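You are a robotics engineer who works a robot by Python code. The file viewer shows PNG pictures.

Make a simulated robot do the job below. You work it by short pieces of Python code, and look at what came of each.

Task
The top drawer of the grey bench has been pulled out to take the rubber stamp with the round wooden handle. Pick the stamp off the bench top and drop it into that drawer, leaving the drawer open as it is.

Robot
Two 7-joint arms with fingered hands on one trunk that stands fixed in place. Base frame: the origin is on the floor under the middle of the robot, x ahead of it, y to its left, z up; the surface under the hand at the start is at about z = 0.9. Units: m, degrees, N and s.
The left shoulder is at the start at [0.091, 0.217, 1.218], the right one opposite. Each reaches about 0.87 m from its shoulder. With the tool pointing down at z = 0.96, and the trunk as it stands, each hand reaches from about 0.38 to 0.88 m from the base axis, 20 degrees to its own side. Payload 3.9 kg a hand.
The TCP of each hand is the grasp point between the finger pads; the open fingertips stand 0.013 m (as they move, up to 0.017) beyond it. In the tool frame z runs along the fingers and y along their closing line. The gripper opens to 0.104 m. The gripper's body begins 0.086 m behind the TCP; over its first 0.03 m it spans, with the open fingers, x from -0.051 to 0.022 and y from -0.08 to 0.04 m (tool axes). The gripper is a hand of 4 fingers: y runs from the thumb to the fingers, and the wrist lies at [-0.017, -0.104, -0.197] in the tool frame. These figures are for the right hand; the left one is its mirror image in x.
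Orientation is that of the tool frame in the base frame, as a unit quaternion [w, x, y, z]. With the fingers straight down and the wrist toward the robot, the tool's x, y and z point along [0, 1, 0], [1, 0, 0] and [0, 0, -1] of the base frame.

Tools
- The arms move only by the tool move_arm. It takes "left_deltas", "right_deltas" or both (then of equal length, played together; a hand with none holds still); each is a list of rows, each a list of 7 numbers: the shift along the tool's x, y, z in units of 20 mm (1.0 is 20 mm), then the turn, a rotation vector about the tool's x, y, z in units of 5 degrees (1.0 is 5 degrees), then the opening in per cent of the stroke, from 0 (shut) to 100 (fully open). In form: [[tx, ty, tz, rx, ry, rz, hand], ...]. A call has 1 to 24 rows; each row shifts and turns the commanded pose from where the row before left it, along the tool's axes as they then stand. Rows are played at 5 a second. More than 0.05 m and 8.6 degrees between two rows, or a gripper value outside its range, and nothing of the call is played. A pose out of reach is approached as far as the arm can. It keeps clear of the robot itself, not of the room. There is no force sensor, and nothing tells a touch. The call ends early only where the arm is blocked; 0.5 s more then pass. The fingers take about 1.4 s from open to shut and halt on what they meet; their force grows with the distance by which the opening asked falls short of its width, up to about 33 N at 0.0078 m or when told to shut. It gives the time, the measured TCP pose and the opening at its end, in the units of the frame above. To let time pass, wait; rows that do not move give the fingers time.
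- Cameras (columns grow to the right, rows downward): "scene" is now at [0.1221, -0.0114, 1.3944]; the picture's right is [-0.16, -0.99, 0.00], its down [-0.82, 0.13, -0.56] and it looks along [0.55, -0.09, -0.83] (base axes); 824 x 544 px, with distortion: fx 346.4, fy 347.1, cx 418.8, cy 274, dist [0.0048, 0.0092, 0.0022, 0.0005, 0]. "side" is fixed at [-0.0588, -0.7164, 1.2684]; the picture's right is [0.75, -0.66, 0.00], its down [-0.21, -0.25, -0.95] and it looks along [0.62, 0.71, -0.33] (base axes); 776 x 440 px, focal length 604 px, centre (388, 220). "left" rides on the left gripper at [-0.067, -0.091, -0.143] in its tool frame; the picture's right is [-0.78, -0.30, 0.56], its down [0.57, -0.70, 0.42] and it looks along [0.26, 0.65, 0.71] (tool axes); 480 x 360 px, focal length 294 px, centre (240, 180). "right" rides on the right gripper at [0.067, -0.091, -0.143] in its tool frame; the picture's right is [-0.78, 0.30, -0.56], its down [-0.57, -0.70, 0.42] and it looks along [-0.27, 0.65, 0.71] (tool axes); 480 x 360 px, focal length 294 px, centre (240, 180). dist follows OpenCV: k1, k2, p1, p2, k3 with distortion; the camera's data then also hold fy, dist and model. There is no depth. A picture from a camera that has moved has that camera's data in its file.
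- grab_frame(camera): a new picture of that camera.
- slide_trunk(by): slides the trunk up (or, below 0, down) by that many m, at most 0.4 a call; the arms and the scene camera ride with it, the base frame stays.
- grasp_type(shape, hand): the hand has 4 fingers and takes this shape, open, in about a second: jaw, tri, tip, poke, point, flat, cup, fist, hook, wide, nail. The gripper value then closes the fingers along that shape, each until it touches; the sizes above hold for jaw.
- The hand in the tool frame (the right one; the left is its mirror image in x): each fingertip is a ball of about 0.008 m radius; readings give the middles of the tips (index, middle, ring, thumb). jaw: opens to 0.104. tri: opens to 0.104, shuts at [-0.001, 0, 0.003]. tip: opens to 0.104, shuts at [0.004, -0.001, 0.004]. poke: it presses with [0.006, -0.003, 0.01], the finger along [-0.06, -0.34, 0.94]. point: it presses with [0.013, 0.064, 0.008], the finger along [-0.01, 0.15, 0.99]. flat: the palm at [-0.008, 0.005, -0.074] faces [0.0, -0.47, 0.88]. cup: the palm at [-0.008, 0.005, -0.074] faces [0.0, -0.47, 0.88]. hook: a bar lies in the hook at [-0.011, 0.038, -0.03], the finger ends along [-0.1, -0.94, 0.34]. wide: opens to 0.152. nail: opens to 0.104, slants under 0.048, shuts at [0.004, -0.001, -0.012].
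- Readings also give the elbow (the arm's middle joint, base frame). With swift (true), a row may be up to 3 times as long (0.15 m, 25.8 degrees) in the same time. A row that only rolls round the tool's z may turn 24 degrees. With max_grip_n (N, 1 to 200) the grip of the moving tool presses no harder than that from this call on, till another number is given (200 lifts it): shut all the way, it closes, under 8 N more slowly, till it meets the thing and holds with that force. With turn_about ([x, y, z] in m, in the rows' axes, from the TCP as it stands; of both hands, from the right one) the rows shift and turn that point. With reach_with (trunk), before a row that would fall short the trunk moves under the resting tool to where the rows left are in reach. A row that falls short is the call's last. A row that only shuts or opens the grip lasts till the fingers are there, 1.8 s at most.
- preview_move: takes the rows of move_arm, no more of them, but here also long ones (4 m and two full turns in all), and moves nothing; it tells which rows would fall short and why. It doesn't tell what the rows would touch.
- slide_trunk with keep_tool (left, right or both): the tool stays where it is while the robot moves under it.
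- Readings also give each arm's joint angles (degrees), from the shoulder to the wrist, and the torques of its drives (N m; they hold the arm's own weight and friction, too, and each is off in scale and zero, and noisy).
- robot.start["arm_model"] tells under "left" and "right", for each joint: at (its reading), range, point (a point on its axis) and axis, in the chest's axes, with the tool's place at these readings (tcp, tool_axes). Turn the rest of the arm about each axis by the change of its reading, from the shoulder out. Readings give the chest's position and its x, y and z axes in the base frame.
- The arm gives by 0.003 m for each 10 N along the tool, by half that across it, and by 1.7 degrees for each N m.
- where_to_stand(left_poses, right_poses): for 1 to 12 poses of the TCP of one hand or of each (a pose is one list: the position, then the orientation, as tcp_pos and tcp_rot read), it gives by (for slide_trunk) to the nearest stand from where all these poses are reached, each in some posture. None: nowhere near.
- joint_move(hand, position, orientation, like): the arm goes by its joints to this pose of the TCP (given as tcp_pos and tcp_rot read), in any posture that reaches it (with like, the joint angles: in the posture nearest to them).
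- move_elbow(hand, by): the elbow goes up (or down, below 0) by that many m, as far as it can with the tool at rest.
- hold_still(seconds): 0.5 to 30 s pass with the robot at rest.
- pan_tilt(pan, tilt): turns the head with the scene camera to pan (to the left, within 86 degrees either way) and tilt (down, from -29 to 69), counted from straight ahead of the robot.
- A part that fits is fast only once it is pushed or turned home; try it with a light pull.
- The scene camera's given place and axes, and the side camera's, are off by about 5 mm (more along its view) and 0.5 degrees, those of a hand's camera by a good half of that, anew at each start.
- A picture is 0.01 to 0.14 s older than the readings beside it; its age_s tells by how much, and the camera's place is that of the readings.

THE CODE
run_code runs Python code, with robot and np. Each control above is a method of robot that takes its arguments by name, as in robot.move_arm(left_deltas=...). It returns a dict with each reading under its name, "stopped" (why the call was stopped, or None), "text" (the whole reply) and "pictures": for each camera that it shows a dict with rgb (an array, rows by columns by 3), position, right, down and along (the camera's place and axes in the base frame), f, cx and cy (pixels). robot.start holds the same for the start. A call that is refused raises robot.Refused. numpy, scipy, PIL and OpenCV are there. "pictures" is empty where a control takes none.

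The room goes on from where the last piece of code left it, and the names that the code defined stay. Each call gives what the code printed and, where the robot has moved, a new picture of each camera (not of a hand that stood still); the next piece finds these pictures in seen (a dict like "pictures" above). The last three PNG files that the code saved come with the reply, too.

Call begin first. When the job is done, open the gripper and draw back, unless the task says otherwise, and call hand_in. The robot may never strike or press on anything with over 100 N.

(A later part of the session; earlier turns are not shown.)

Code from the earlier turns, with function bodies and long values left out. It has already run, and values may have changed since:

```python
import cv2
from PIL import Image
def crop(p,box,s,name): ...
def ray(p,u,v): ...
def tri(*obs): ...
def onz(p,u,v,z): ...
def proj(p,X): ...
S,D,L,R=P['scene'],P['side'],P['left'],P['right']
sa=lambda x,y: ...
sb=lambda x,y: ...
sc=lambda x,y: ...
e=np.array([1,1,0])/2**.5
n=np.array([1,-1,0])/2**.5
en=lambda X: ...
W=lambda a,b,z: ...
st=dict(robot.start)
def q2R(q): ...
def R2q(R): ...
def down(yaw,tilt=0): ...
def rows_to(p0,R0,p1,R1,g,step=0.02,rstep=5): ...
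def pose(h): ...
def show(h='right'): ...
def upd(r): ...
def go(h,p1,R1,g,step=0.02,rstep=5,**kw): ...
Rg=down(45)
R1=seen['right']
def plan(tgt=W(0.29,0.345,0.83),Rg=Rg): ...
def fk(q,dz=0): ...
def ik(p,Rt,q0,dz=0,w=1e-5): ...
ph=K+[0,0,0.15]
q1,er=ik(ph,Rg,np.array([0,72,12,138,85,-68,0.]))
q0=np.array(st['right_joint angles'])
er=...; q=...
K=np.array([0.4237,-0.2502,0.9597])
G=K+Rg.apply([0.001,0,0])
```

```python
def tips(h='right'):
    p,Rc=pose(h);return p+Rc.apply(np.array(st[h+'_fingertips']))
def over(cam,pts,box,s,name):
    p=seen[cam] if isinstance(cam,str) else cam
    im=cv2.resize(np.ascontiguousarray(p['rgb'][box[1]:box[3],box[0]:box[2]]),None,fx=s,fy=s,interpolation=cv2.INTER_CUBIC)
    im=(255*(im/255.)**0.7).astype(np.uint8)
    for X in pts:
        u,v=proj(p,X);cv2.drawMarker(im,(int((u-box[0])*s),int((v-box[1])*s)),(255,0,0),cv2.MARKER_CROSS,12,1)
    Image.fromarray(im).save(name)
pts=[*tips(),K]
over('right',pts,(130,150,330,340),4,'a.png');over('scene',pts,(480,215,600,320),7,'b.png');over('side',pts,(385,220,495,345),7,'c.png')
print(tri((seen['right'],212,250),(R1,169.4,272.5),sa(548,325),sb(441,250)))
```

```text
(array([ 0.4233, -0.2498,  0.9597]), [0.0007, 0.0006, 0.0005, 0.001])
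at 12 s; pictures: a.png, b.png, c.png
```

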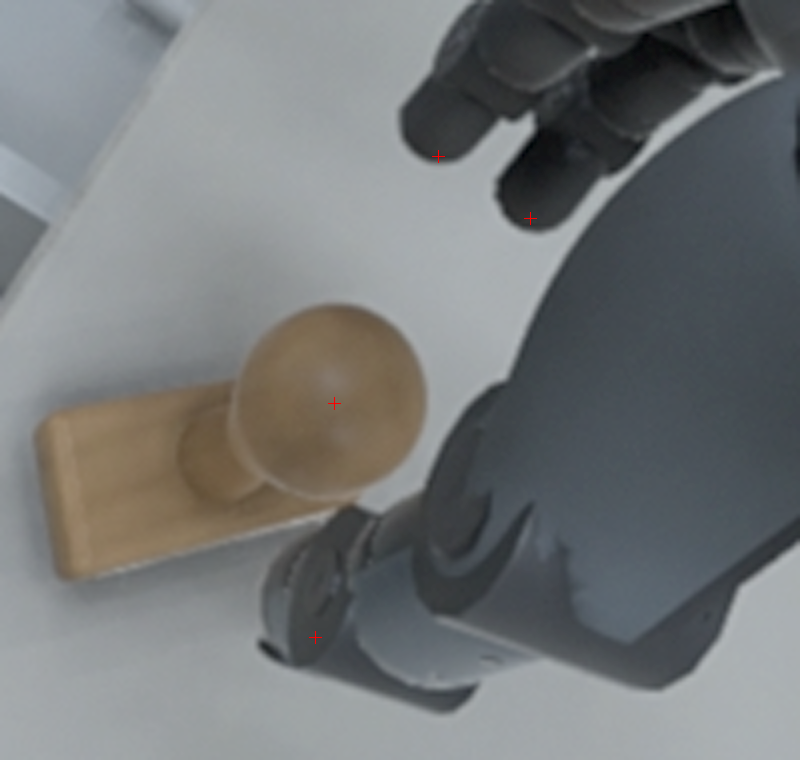

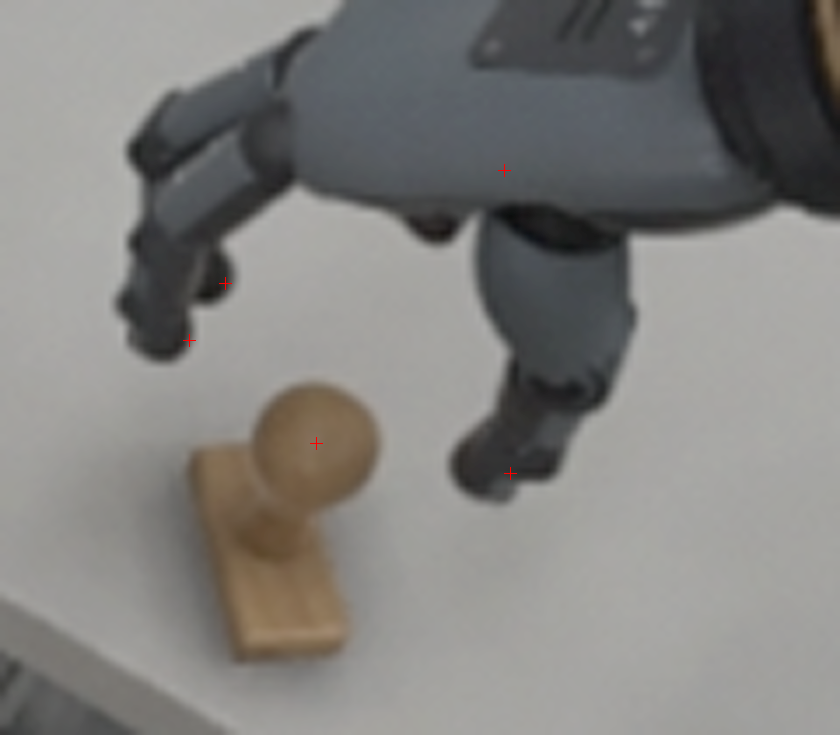

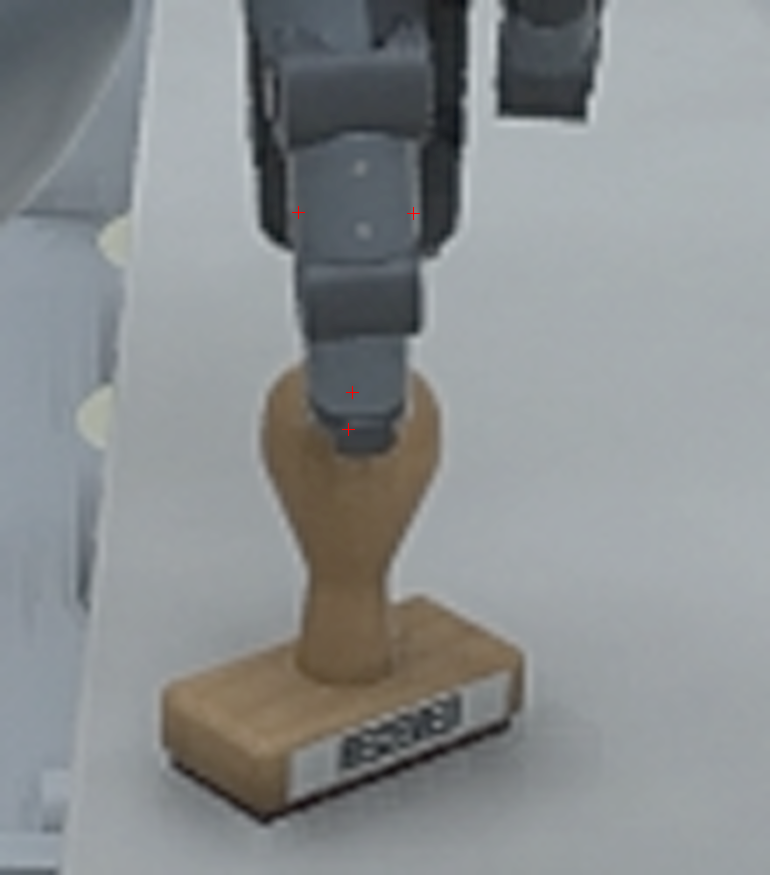

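```python
G2=G-0.003*e+np.array([0,0,-0.001])-0.0005*n
go('right',G2,Rg,62,step=0.008); show()
upd(robot.move_arm(right_deltas=[[0,0,0,0,0,0,42]])); show()
upd(robot.move_arm(right_deltas=[[0,0,0,0,0,0,0],[0,0,0,0,0,0,0],[0,0,0,0,0,0,0]],max_grip_n=8)); show()
seen={c:robot.grab_frame(camera=c)['pictures'][c] for c in ['right','scene','side']}
pts=[*tips(),K]
over('right',pts,(130,130,330,320),4,'a.png');over('scene',pts,(470,215,590,320),7,'b.png');over('side',pts,(385,220,495,345),7,'c.png')
```

```text
{'t': 12.9, 'stopped': None, 'right_tcp_pos': [0.4199, -0.2492, 0.9592], 'right_tcp_rot': [0.0, 0.383, 0.924, -0.001], 'right_gripper_width': 0.0658, 'right_fingertips': [[0.0099, 0.0395, 0.0041], [-0.0108, 0.0403, 0.004], [-0.0303, -0.0063, -0.0546], [0.0007, -0.0408, 0.0031]], 'right_joint angles': [-16.0, 65.0, -4.8, 137.6, 62.6, -57.1, -6.5], 'right_joint torques': [5.8, 6.82, 6.56, 4.6, -0.78, 0.62, 0.04], 'right_elbow': [0.0402, -0.4801, 1.1553]}
{'t': 14.4, 'stopped': None, 'right_tcp_pos': [0.4203, -0.2491, 0.9591], 'right_tcp_rot': [0.001, 0.383, 0.924, -0.002], 'right_gripper_width': 0.0421, 'right_fingertips': [[0.0087, 0.0292, 0.0036], [-0.0107, 0.0289, 0.0033], [-0.0303, -0.0063, -0.0546], [-0.0006, -0.0311, 0.0036]], 'right_joint angles': [-15.9, 65.0, -4.9, 137.5, 62.6, -57.1, -6.5], 'right_joint torques': [5.38, 7.46, 6.87, 4.92, -0.68, 0.63, 0.02], 'right_elbow': [0.0402, -0.4801, 1.1553]}
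{'t': 16.1, 'stopped': None, 'right_tcp_pos': [0.4203, -0.2491, 0.959], 'right_tcp_rot': [0.001, 0.383, 0.924, -0.002], 'right_gripper_width': 0.0199, 'right_fingertips': [[0.009, 0.0174, 0.0038], [-0.0112, 0.0168, 0.0048], [-0.0297, -0.0074, -0.0588], [0.0003, -0.022, 0.0025]], 'right_joint angles': [-15.9, 65.0, -4.9, 137.5, 62.6, -57.1, -6.5], 'right_joint torques': [5.19, 6.99, 6.94, 4.95, -0.71, 0.65, 0.03], 'right_elbow': [0.0402, -0.4801, 1.1553]}
at 16 s; pictures: scene, right, side, a.png, b.png, c.png
```

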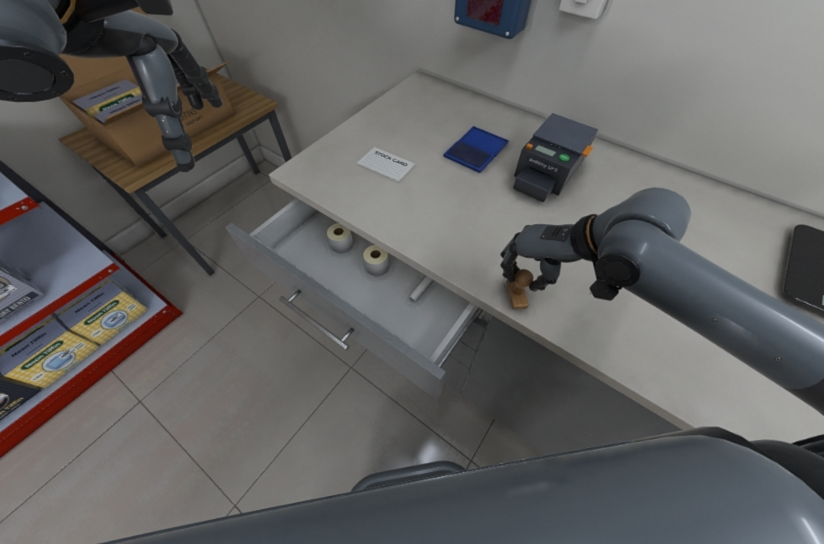

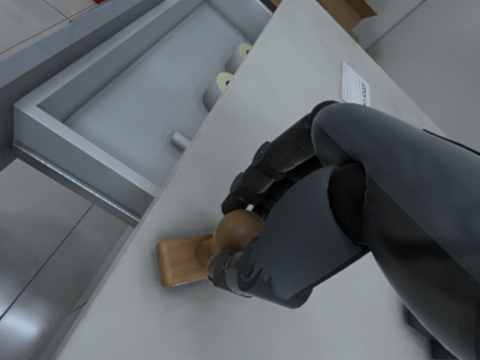

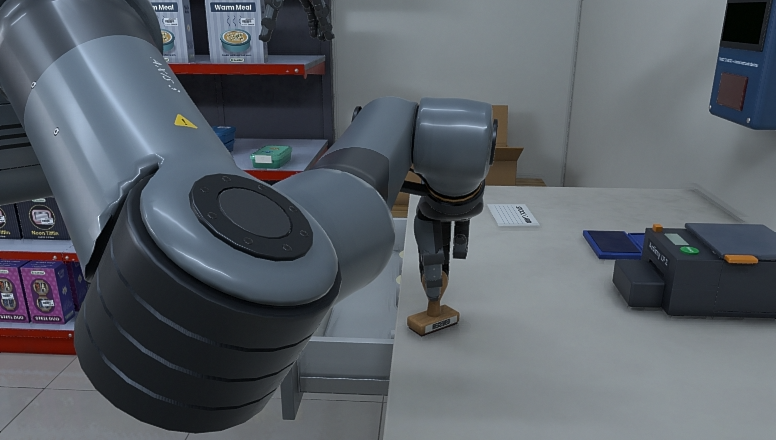

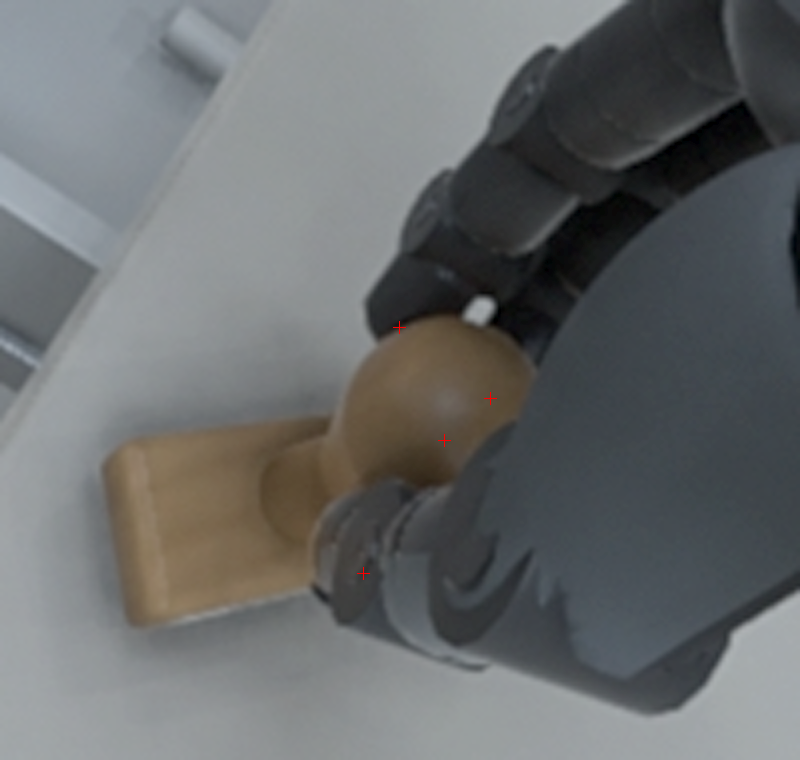

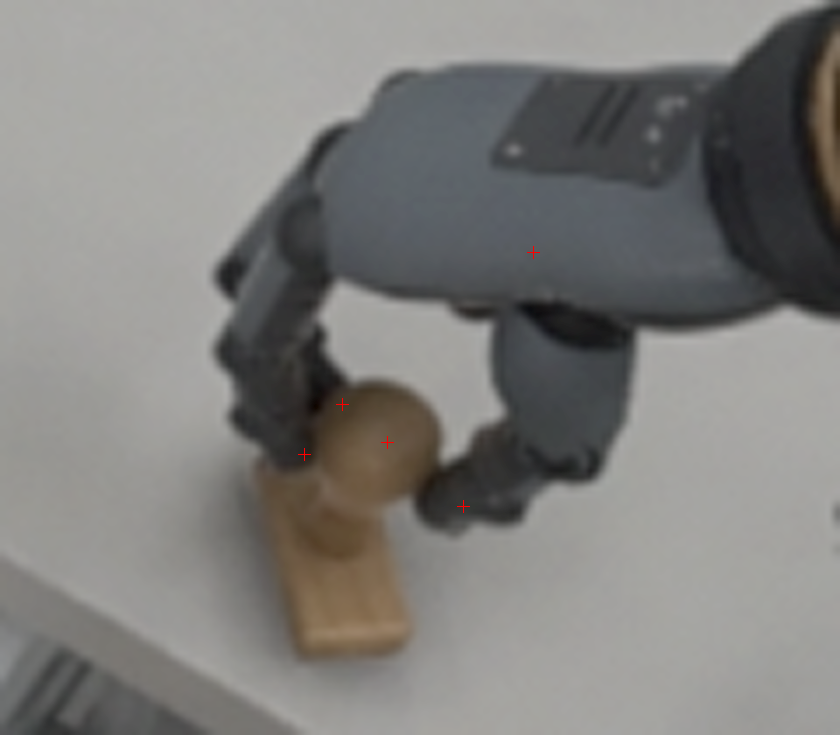

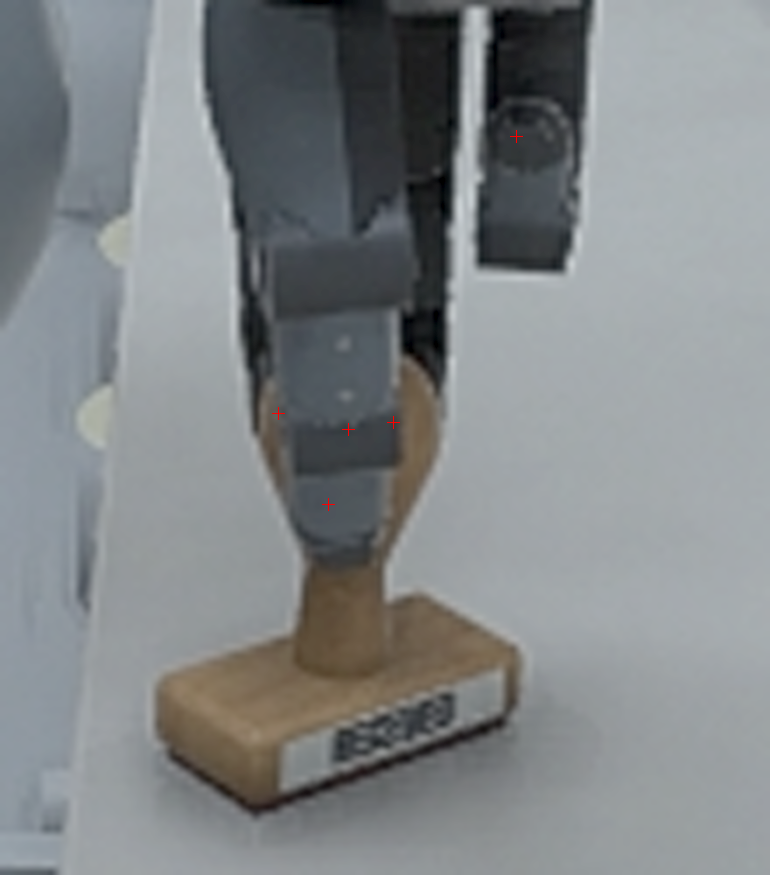

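```python
p,_=pose('right')
go('right',p+[0,0,0.05],Rg,0,step=0.008); show()
```

```text
{'t': 17.8, 'stopped': None, 'right_tcp_pos': [0.4196, -0.2491, 1.0091], 'right_tcp_rot': [0.0, 0.384, 0.923, 0.003], 'right_gripper_width': 0.0199, 'right_fingertips': [[0.009, 0.0174, 0.0038], [-0.0112, 0.0168, 0.0048], [-0.0299, -0.0053, -0.0634], [0.0003, -0.022, 0.0025]], 'right_joint angles': [-15.7, 67.3, 3.6, 141.1, 69.9, -61.7, -4.5], 'right_joint torques': [6.07, 8.08, 6.85, 3.78, -0.66, 0.62, 0.07], 'right_elbow': [0.0424, -0.492, 1.1654]}
at 18 s; pictures: scene, right, side
```

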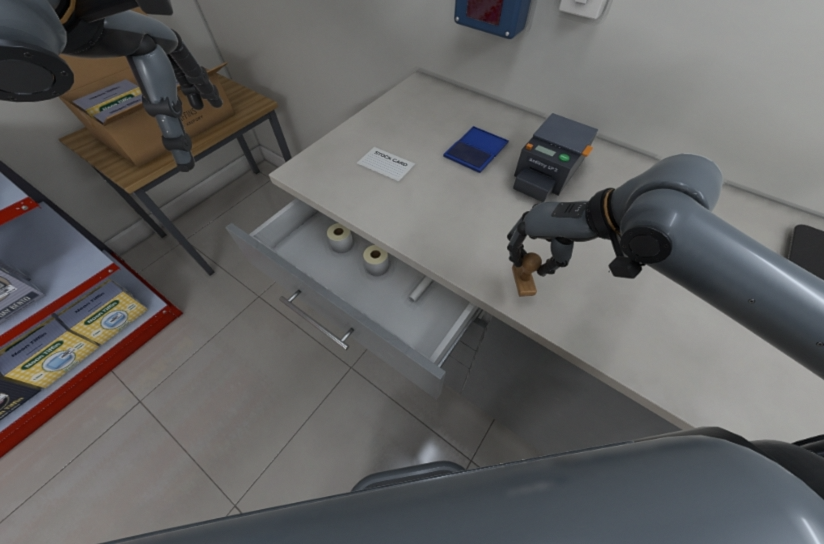

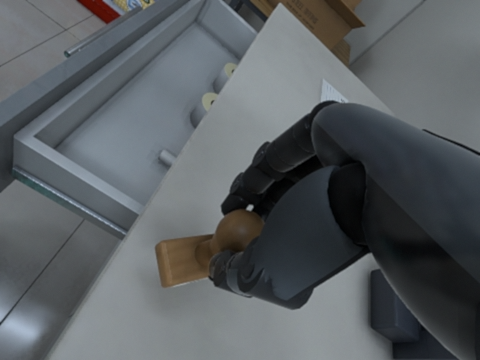

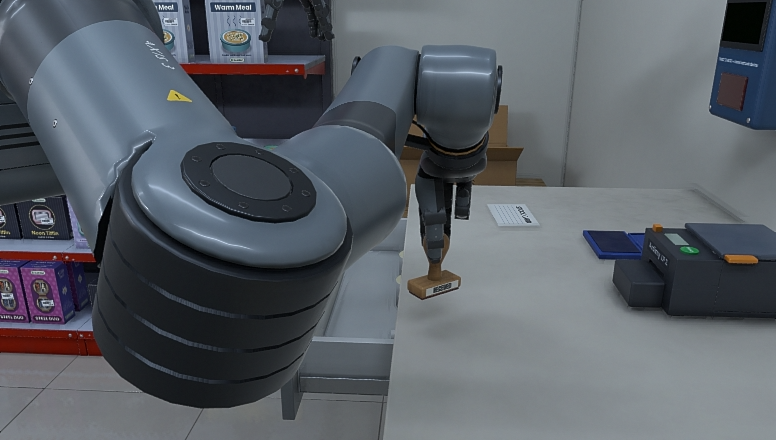

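```python
R2=seen['right'];S2=seen['scene']
go('right',W(0.28,0.35,1.0),Rg,0,step=0.015); show(); print(en(st['right_tcp_pos']))
```

```text
{'t': 21.2, 'stopped': None, 'right_tcp_pos': [0.4455, -0.0488, 0.9997], 'right_tcp_rot': [-0.001, 0.384, 0.923, 0.004], 'right_gripper_width': 0.0103, 'right_fingertips': [[0.0081, 0.0112, 0.0045], [-0.0111, 0.0087, 0.0039], [-0.03, -0.004, -0.0648], [0.0002, -0.0124, 0.002]], 'right_joint angles': [21.5, 46.4, -42.3, 136.5, 36.6, -74.4, 24.7], 'right_joint torques': [9.22, 3.15, 6.53, 6.32, -1.0, 0.74, -0.02], 'right_elbow': [0.1934, -0.4124, 1.0907]}
(0.2805, 0.3495, 0.9997)
at 21 s; pictures: scene, right, side
```

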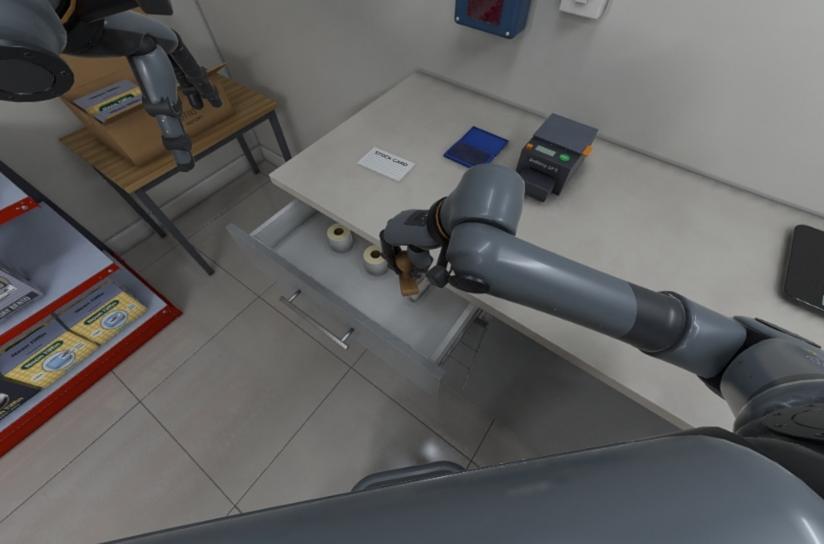

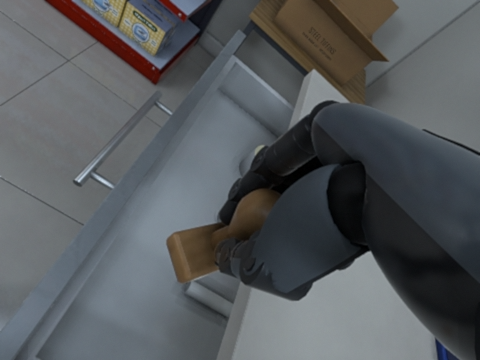

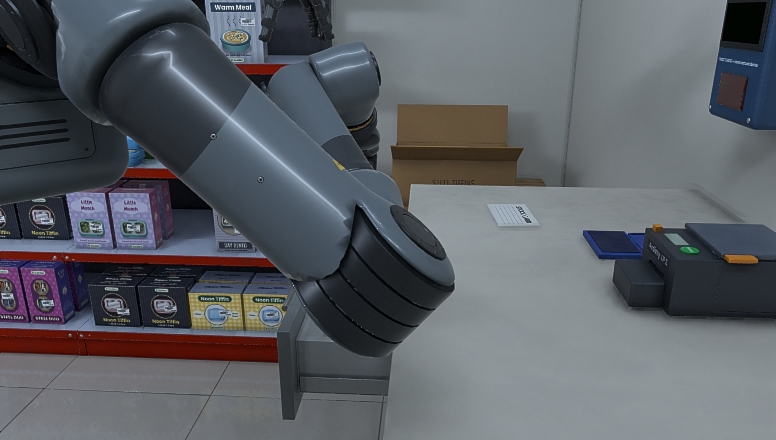

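```python
R3=seen['right'];S3=seen['scene']
over('right',[],(140,160,320,340),5,'a.png');over('scene',[],(360,215,470,325),8,'b.png');over(R2,[],(0,0,260,250),4,'c.png')
```

```text
at 21 s; pictures: a.png, b.png, c.png
```

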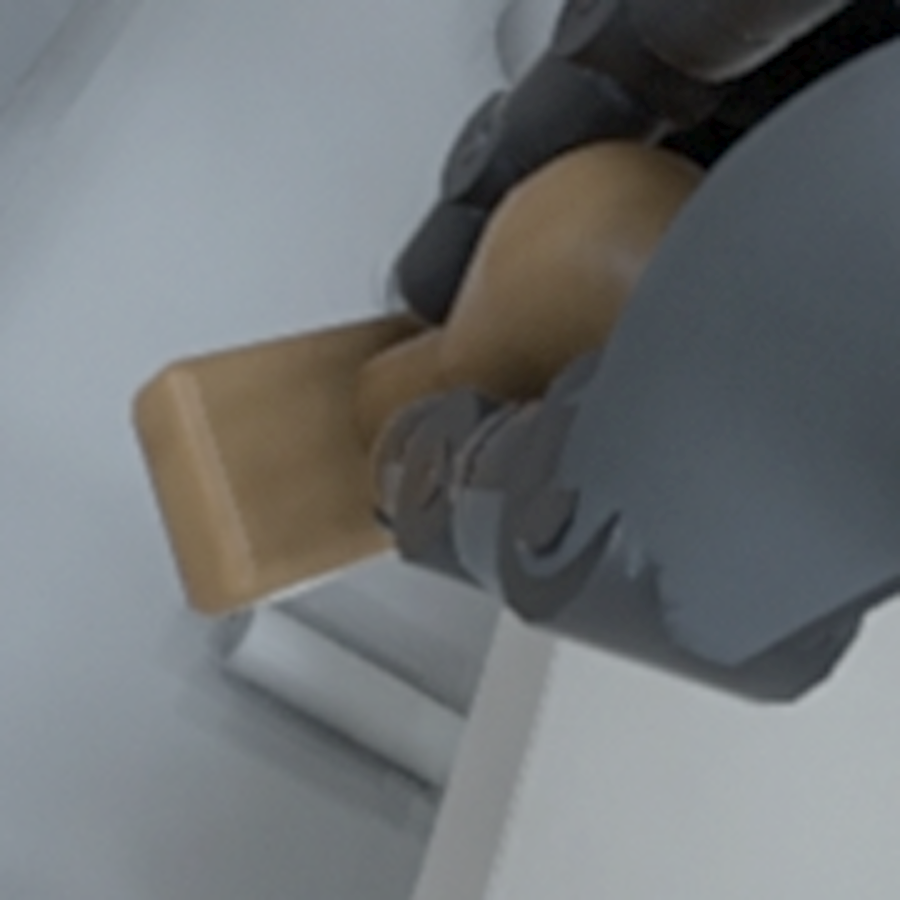

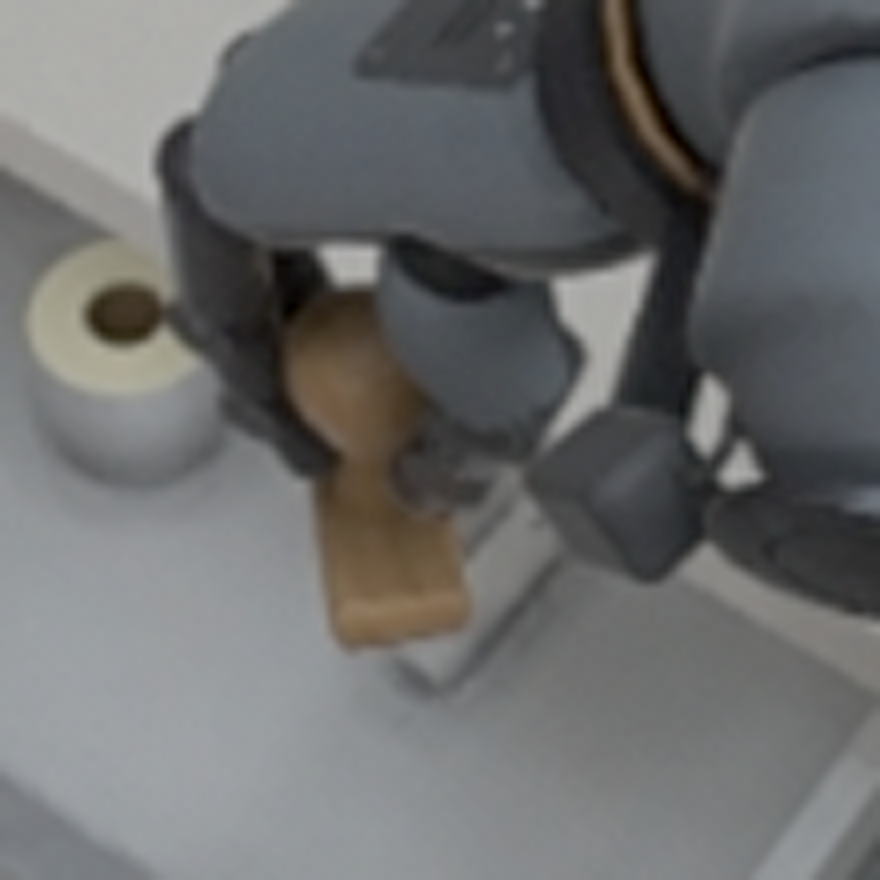

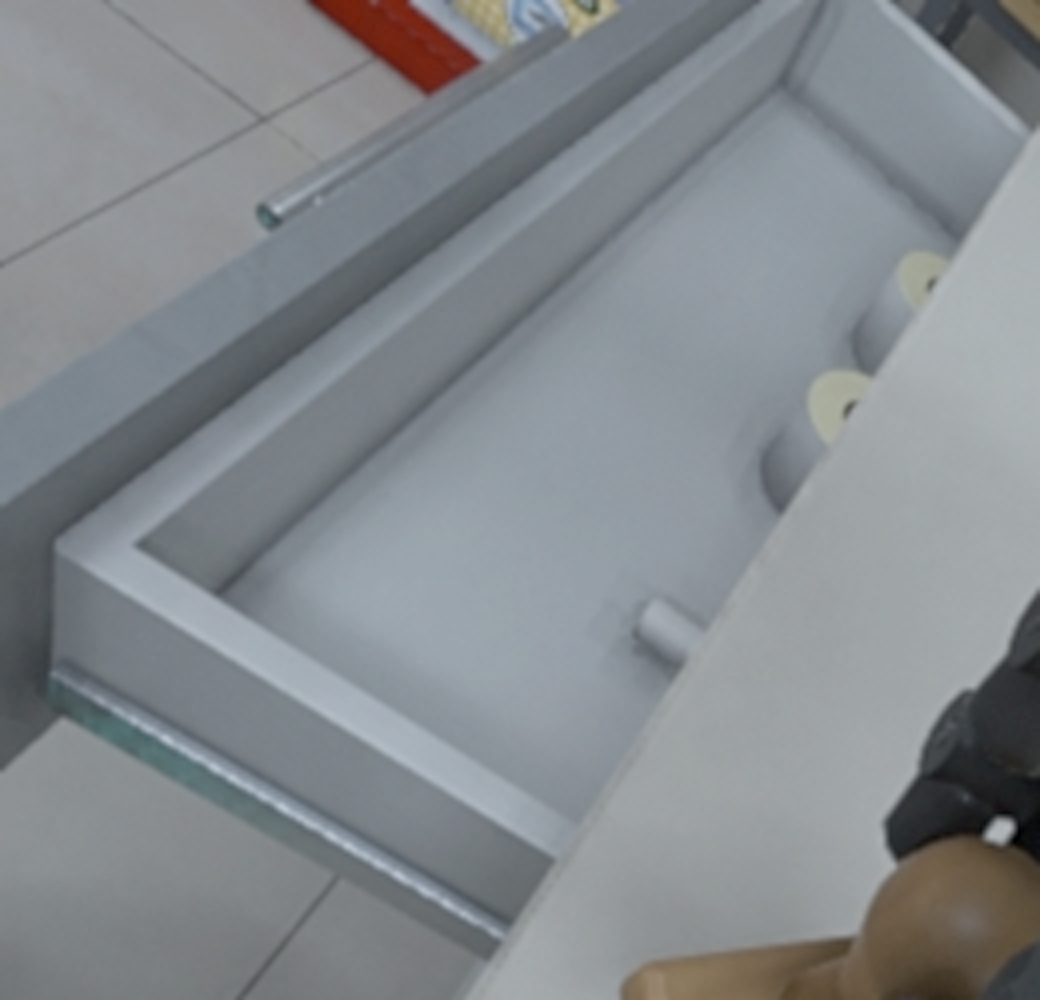

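```python
ra=lambda x,y:(R3,140+x/5,160+y/5); s3=lambda x,y:(S3,360+x/8,215+y/8); r2=lambda x,y:(R2,x/4,y/4)
def T(name,*o):
    X,r=tri(*o);print(name,en(X),r);return X
T('stamp near-left top',ra(180,368),s3(335,605));T('stamp near-right top',ra(255,590),s3(466,592))
T('stamp near-left bottom',ra(135,405),s3(345,648));T('stamp near-right bottom',ra(200,612),s3(466,625))
T('knob',ra(590,265),s3(357,362))
T('tube end',ra(232,636),r2(646,620),sc(664,390),s3(415,678))
T('far floor corner',r2(783,88),(R3,219,90))
T('far top corner',(R1,196,11),(R3,234,59))
print('floor line n for heights')
for z in [0.765,0.775,0.785]:
    print(z,en(onz(*r2(220,594),z)),en(onz(*r2(783,88),z)),en(onz(*sc(218,228),z)),en(onz(*sc(365,118),z)),en(onz(R3,219,90,z)),en(onz(D,352,250,z)))
for z in [0.83,0.84]: print('inner corner',en(onz(*r2(135,545),z)),en(onz(*r2(58,545),z)))
print('bench edge',en(onz(*ra(555,640),0.895)),en(onz(R3,314,69,0.895)))
```

```text
stamp near-left top (0.2746, 0.3177, 0.9806) [0.0008, 0.0008]
stamp near-right top (0.2575, 0.3398, 0.9741) [0.0, 0.0]
stamp near-left bottom (0.2729, 0.3173, 0.9667) [0.0001, 0.0001]
stamp near-right bottom (0.2555, 0.3375, 0.9653) [0.0004, 0.0004]
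knob (0.2878, 0.3438, 1.026) [0.0011, 0.0011]
tube end (0.3271, 0.4108, 0.7662) [0.0022, 0.0008, 0.0019, 0.0014]
far floor corner (0.6918, 0.3011, 0.775) [0.001, 0.001]
far top corner (0.7095, 0.2888, 0.8391) [0.0008, 0.0008]
floor line n for heights
0.765 (0.2375, 0.2982, 0.765) (0.7077, 0.2979, 0.765) (0.7116, 0.3259, 0.765) (0.7085, 0.4849, 0.765) (0.7068, 0.3022, 0.765) (0.6998, 0.2999, 0.765)
0.775 (0.2322, 0.3009, 0.775) (0.6903, 0.3008, 0.775) (0.7015, 0.3222, 0.775) (0.6985, 0.4786, 0.775) (0.6932, 0.3017, 0.775) (0.675, 0.3032, 0.775)
0.785 (0.2268, 0.3038, 0.785) (0.6728, 0.3036, 0.785) (0.6915, 0.3186, 0.785) (0.6885, 0.4724, 0.785) (0.6796, 0.3012, 0.785) (0.6503, 0.3065, 0.785)
inner corner (0.2016, 0.2935, 0.83) (0.19, 0.2821, 0.83)
inner corner (0.1962, 0.2971, 0.84) (0.185, 0.286, 0.84)
bench edge (0.3102, 0.4293, 0.895) (0.7919, 0.4296, 0.895)
at 21 s; pictures: none, as the robot has not moved
```

```python
go('right',W(0.285,0.353,0.92),Rg,0,step=0.012); show()
if st['right_elbow'][2]>1.03:
    go('right',W(0.285,0.353,0.85),Rg,0,step=0.01); show()
print(en(st['right_tcp_pos']),en(st['right_elbow']))
```

```text
{'t': 23.0, 'stopped': None, 'right_tcp_pos': [0.4519, -0.0483, 0.9195], 'right_tcp_rot': [0.0, 0.379, 0.925, -0.002], 'right_gripper_width': 0.0104, 'right_fingertips': [[0.008, 0.0128, 0.0044], [-0.0111, 0.0093, 0.0028], [-0.03, -0.004, -0.0648], [0.0002, -0.0124, 0.002]], 'right_joint angles': [16.8, 44.4, -48.4, 127.4, 29.2, -64.1, 20.9], 'right_joint torques': [8.83, 2.3, 6.1, 7.35, -1.08, 0.73, 0.04], 'right_elbow': [0.1714, -0.4044, 1.0727]}
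{'t': 24.7, 'stopped': None, 'right_tcp_pos': [0.4517, -0.0493, 0.8506], 'right_tcp_rot': [0.0, 0.383, 0.924, -0.002], 'right_gripper_width': 0.0104, 'right_fingertips': [[0.008, 0.0128, 0.0044], [-0.0111, 0.0093, 0.0028], [-0.03, -0.004, -0.0648], [0.0002, -0.0124, 0.002]], 'right_joint angles': [13.4, 41.3, -52.3, 118.2, 23.4, -55.4, 19.2], 'right_joint torques': [8.45, 1.42, 5.29, 7.97, -1.03, 0.74, 0.08], 'right_elbow': [0.1546, -0.3912, 1.056]}
(0.2845, 0.3543, 0.8506) (-0.1673, 0.3859, 1.056)
at 25 s; pictures: scene, right, side
```

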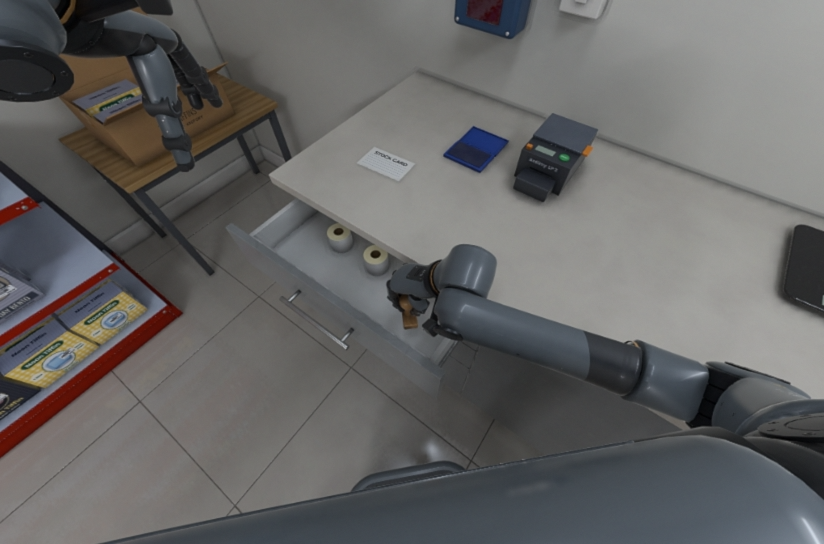

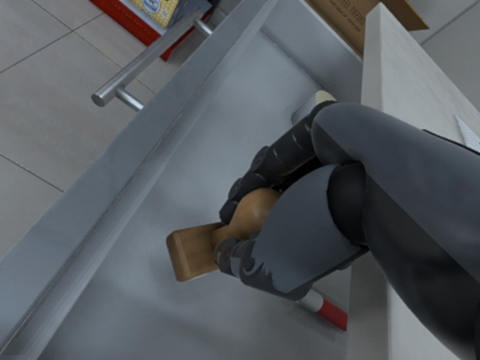

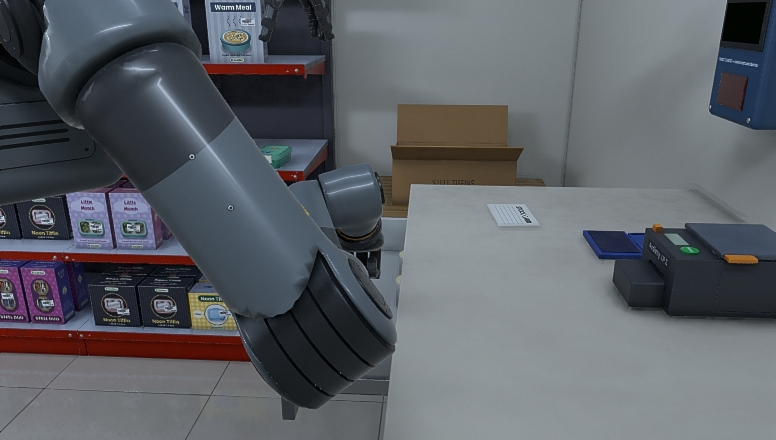

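```python
R4=seen['right']
go('right',W(0.285,0.353,0.815),Rg,0,step=0.006); show()
seen={c:robot.grab_frame(camera=c)['pictures'][c] for c in ['right','scene','side']}
over('right',[],(100,130,400,360),3,'a.png');over('scene',[],(350,260,480,380),7,'b.png')
```

```text
{'t': 26.4, 'stopped': None, 'right_tcp_pos': [0.4486, -0.0468, 0.8136], 'right_tcp_rot': [0.0, 0.383, 0.924, -0.002], 'right_gripper_width': 0.0085, 'right_fingertips': [[0.0077, 0.0107, 0.0038], [-0.0115, 0.0071, 0.0034], [-0.03, -0.004, -0.0648], [0.0002, -0.0124, 0.002]], 'right_joint angles': [11.8, 39.3, -54.1, 113.0, 20.8, -50.9, 18.4], 'right_joint torques': [8.28, 1.34, 5.29, 7.85, -1.02, 0.68, 0.04], 'right_elbow': [0.1478, -0.3854, 1.046]}
at 26 s; pictures: scene, right, side, a.png, b.png
```

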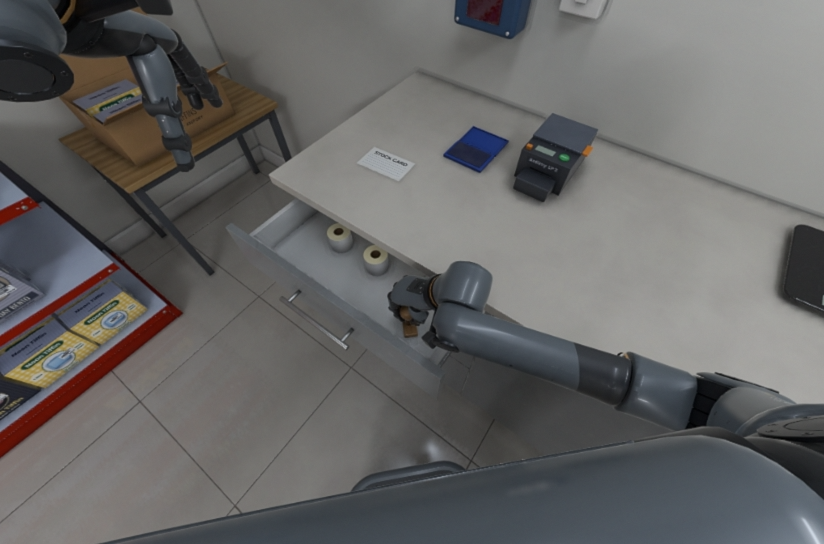

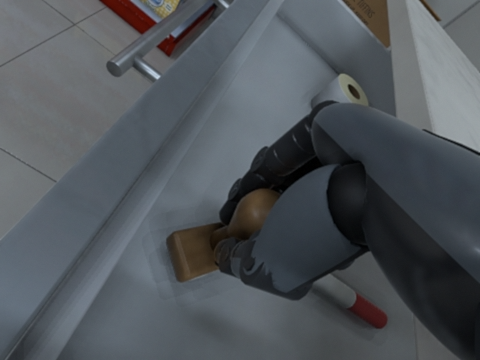

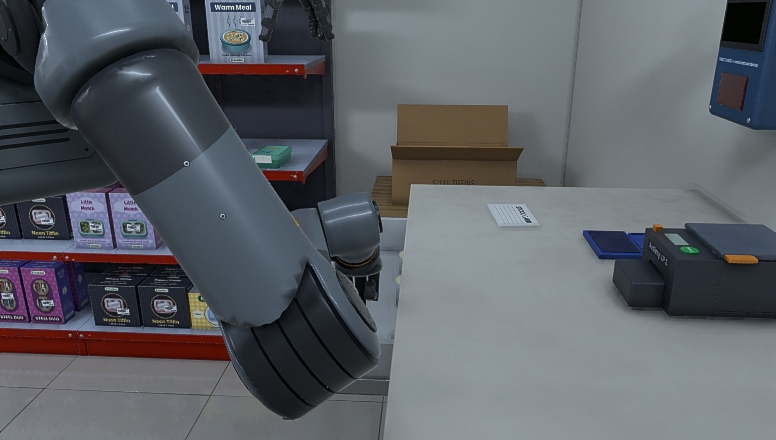

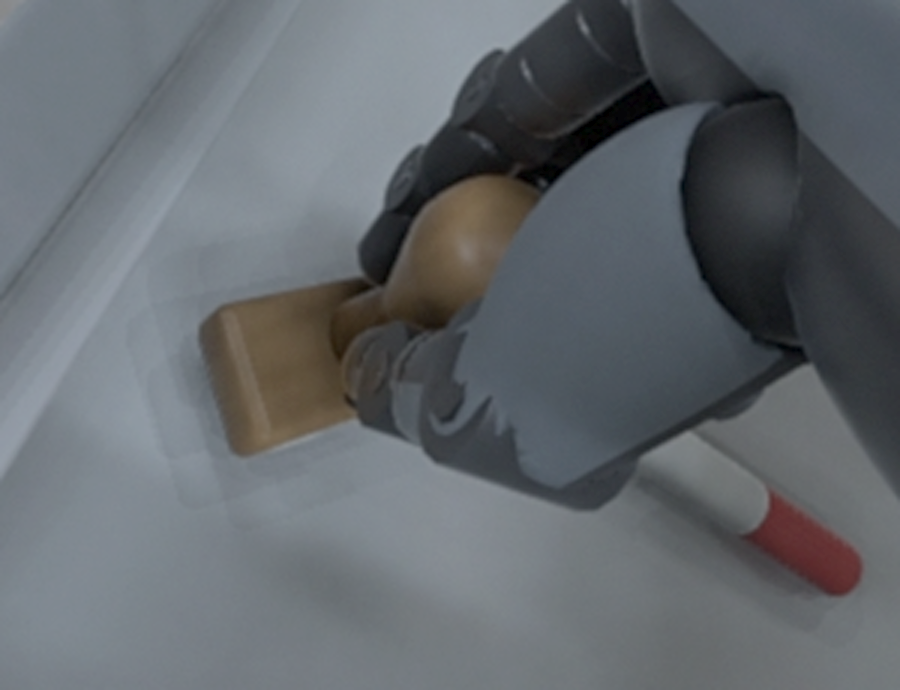

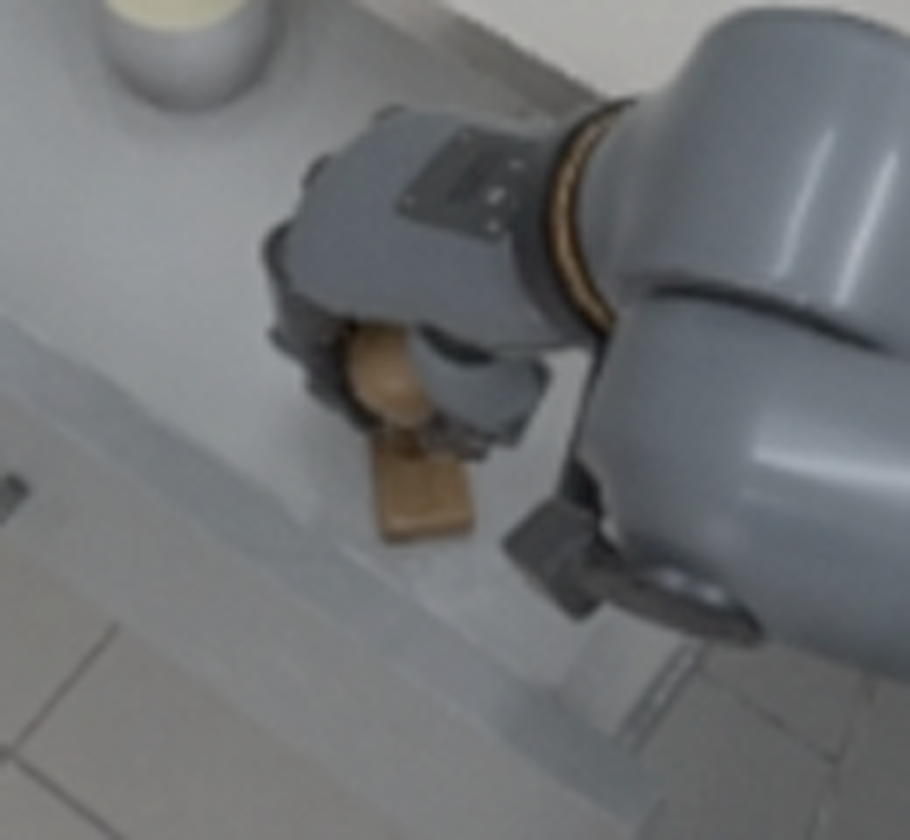

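```python
R5=seen['right']
over(R4,[],(280,270,380,350),8,'a.png');over(R5,[],(300,260,400,340),8,'b.png')
T('junction',(R4,320.5,305.5),(R5,100+760/3,130+512/3))
T('roll top',(R5,353,91),sc(546,246),(L,365,228))
print([ (z,en(onz(R5,100+760/3,130+512/3,z))) for z in (0.76,0.77,0.78)])
print([ (z,en(onz(R3,140+232/5,160+636/5,z))) for z in (0.76,0.77,0.78)])
print([ (z,en(onz(*sc(664,390),z))) for z in (0.76,0.77,0.78)])
```

```text
junction (0.3153, 0.4885, 0.7874) [0.0002, 0.0002]
roll top (0.4291, 0.403, 0.8677) [0.0229, 0.0091, 0.018]
[(0.76, (0.3342, 0.5212, 0.76)), (0.77, (0.3272, 0.5093, 0.77)), (0.78, (0.3203, 0.4974, 0.78))]
[(0.76, (0.3269, 0.4127, 0.76)), (0.77, (0.3234, 0.4093, 0.77)), (0.78, (0.3199, 0.4059, 0.78))]
[(0.76, (0.3316, 0.415, 0.76)), (0.77, (0.3276, 0.4099, 0.77)), (0.78, (0.3236, 0.4049, 0.78))]
at 26 s; pictures: a.png, b.png
```

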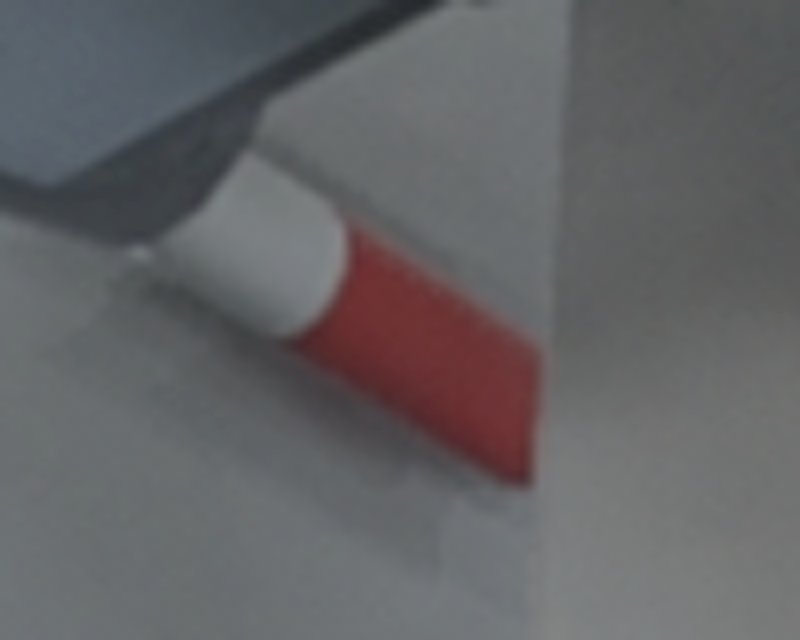

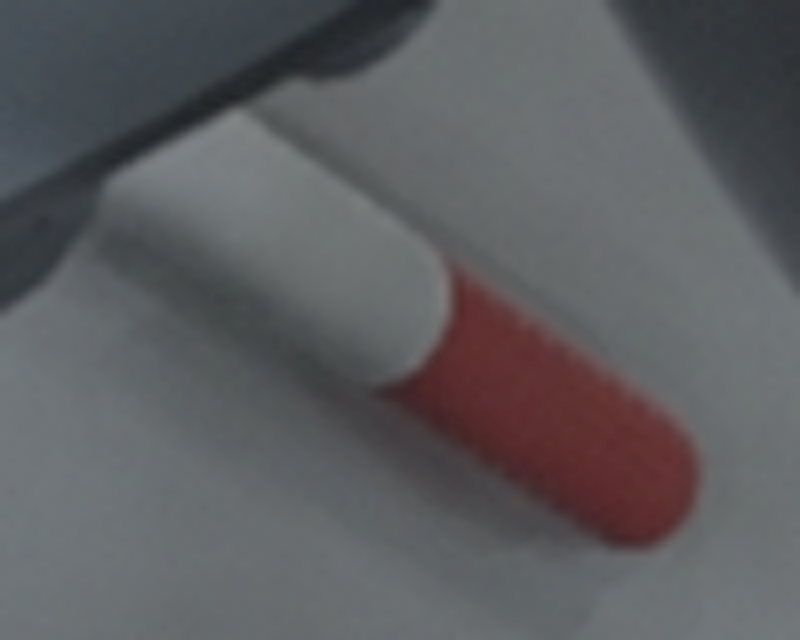

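```python
T('roll1 top',(R5,353,91),sc(427,176),(L,299,214))
p,_=pose('right')
go('right',W(0.285,0.353,p[2]-0.006),Rg,0,step=0.003); show()
over(robot.grab_frame(camera='right')['pictures']['right'],[],(100,130,400,360),3,'a.png')
upd(robot.move_arm(right_deltas=[[0,0,0,0,0,0,g] for g in (15,25,35,45,55)])); show()
```

```text
roll1 top (0.5694, 0.4363, 0.8153) [0.0013, 0.003, 0.0034]
{'t': 27.3, 'stopped': None, 'right_tcp_pos': [0.4523, -0.047, 0.8101], 'right_tcp_rot': [0.002, 0.384, 0.923, 0.001], 'right_gripper_width': 0.0083, 'right_fingertips': [[0.0077, 0.0107, 0.0038], [-0.0115, 0.0071, 0.0034], [-0.03, -0.004, -0.0648], [0.0002, -0.0124, 0.002]], 'right_joint angles': [11.9, 38.9, -54.1, 111.8, 20.7, -49.7, 18.0], 'right_joint torques': [8.12, 1.97, 5.15, 7.54, -1.04, 0.72, -0.01], 'right_elbow': [0.1466, -0.3814, 1.0466]}
{'t': 30.7, 'stopped': None, 'right_tcp_pos': [0.4523, -0.0471, 0.8099], 'right_tcp_rot': [0.002, 0.384, 0.923, 0.001], 'right_gripper_width': 0.0559, 'right_fingertips': [[0.0102, 0.0369, 0.0046], [-0.0111, 0.0361, 0.0035], [-0.0303, -0.0073, -0.0537], [-0.0007, -0.0373, 0.0025]], 'right_joint angles': [11.9, 38.8, -54.1, 111.7, 20.7, -49.6, 18.1], 'right_joint torques': [8.54, 1.51, 5.15, 7.68, -0.91, 0.62, 0.02], 'right_elbow': [0.1472, -0.383, 1.0465]}
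at 31 s; pictures: scene, right, side, a.png
```

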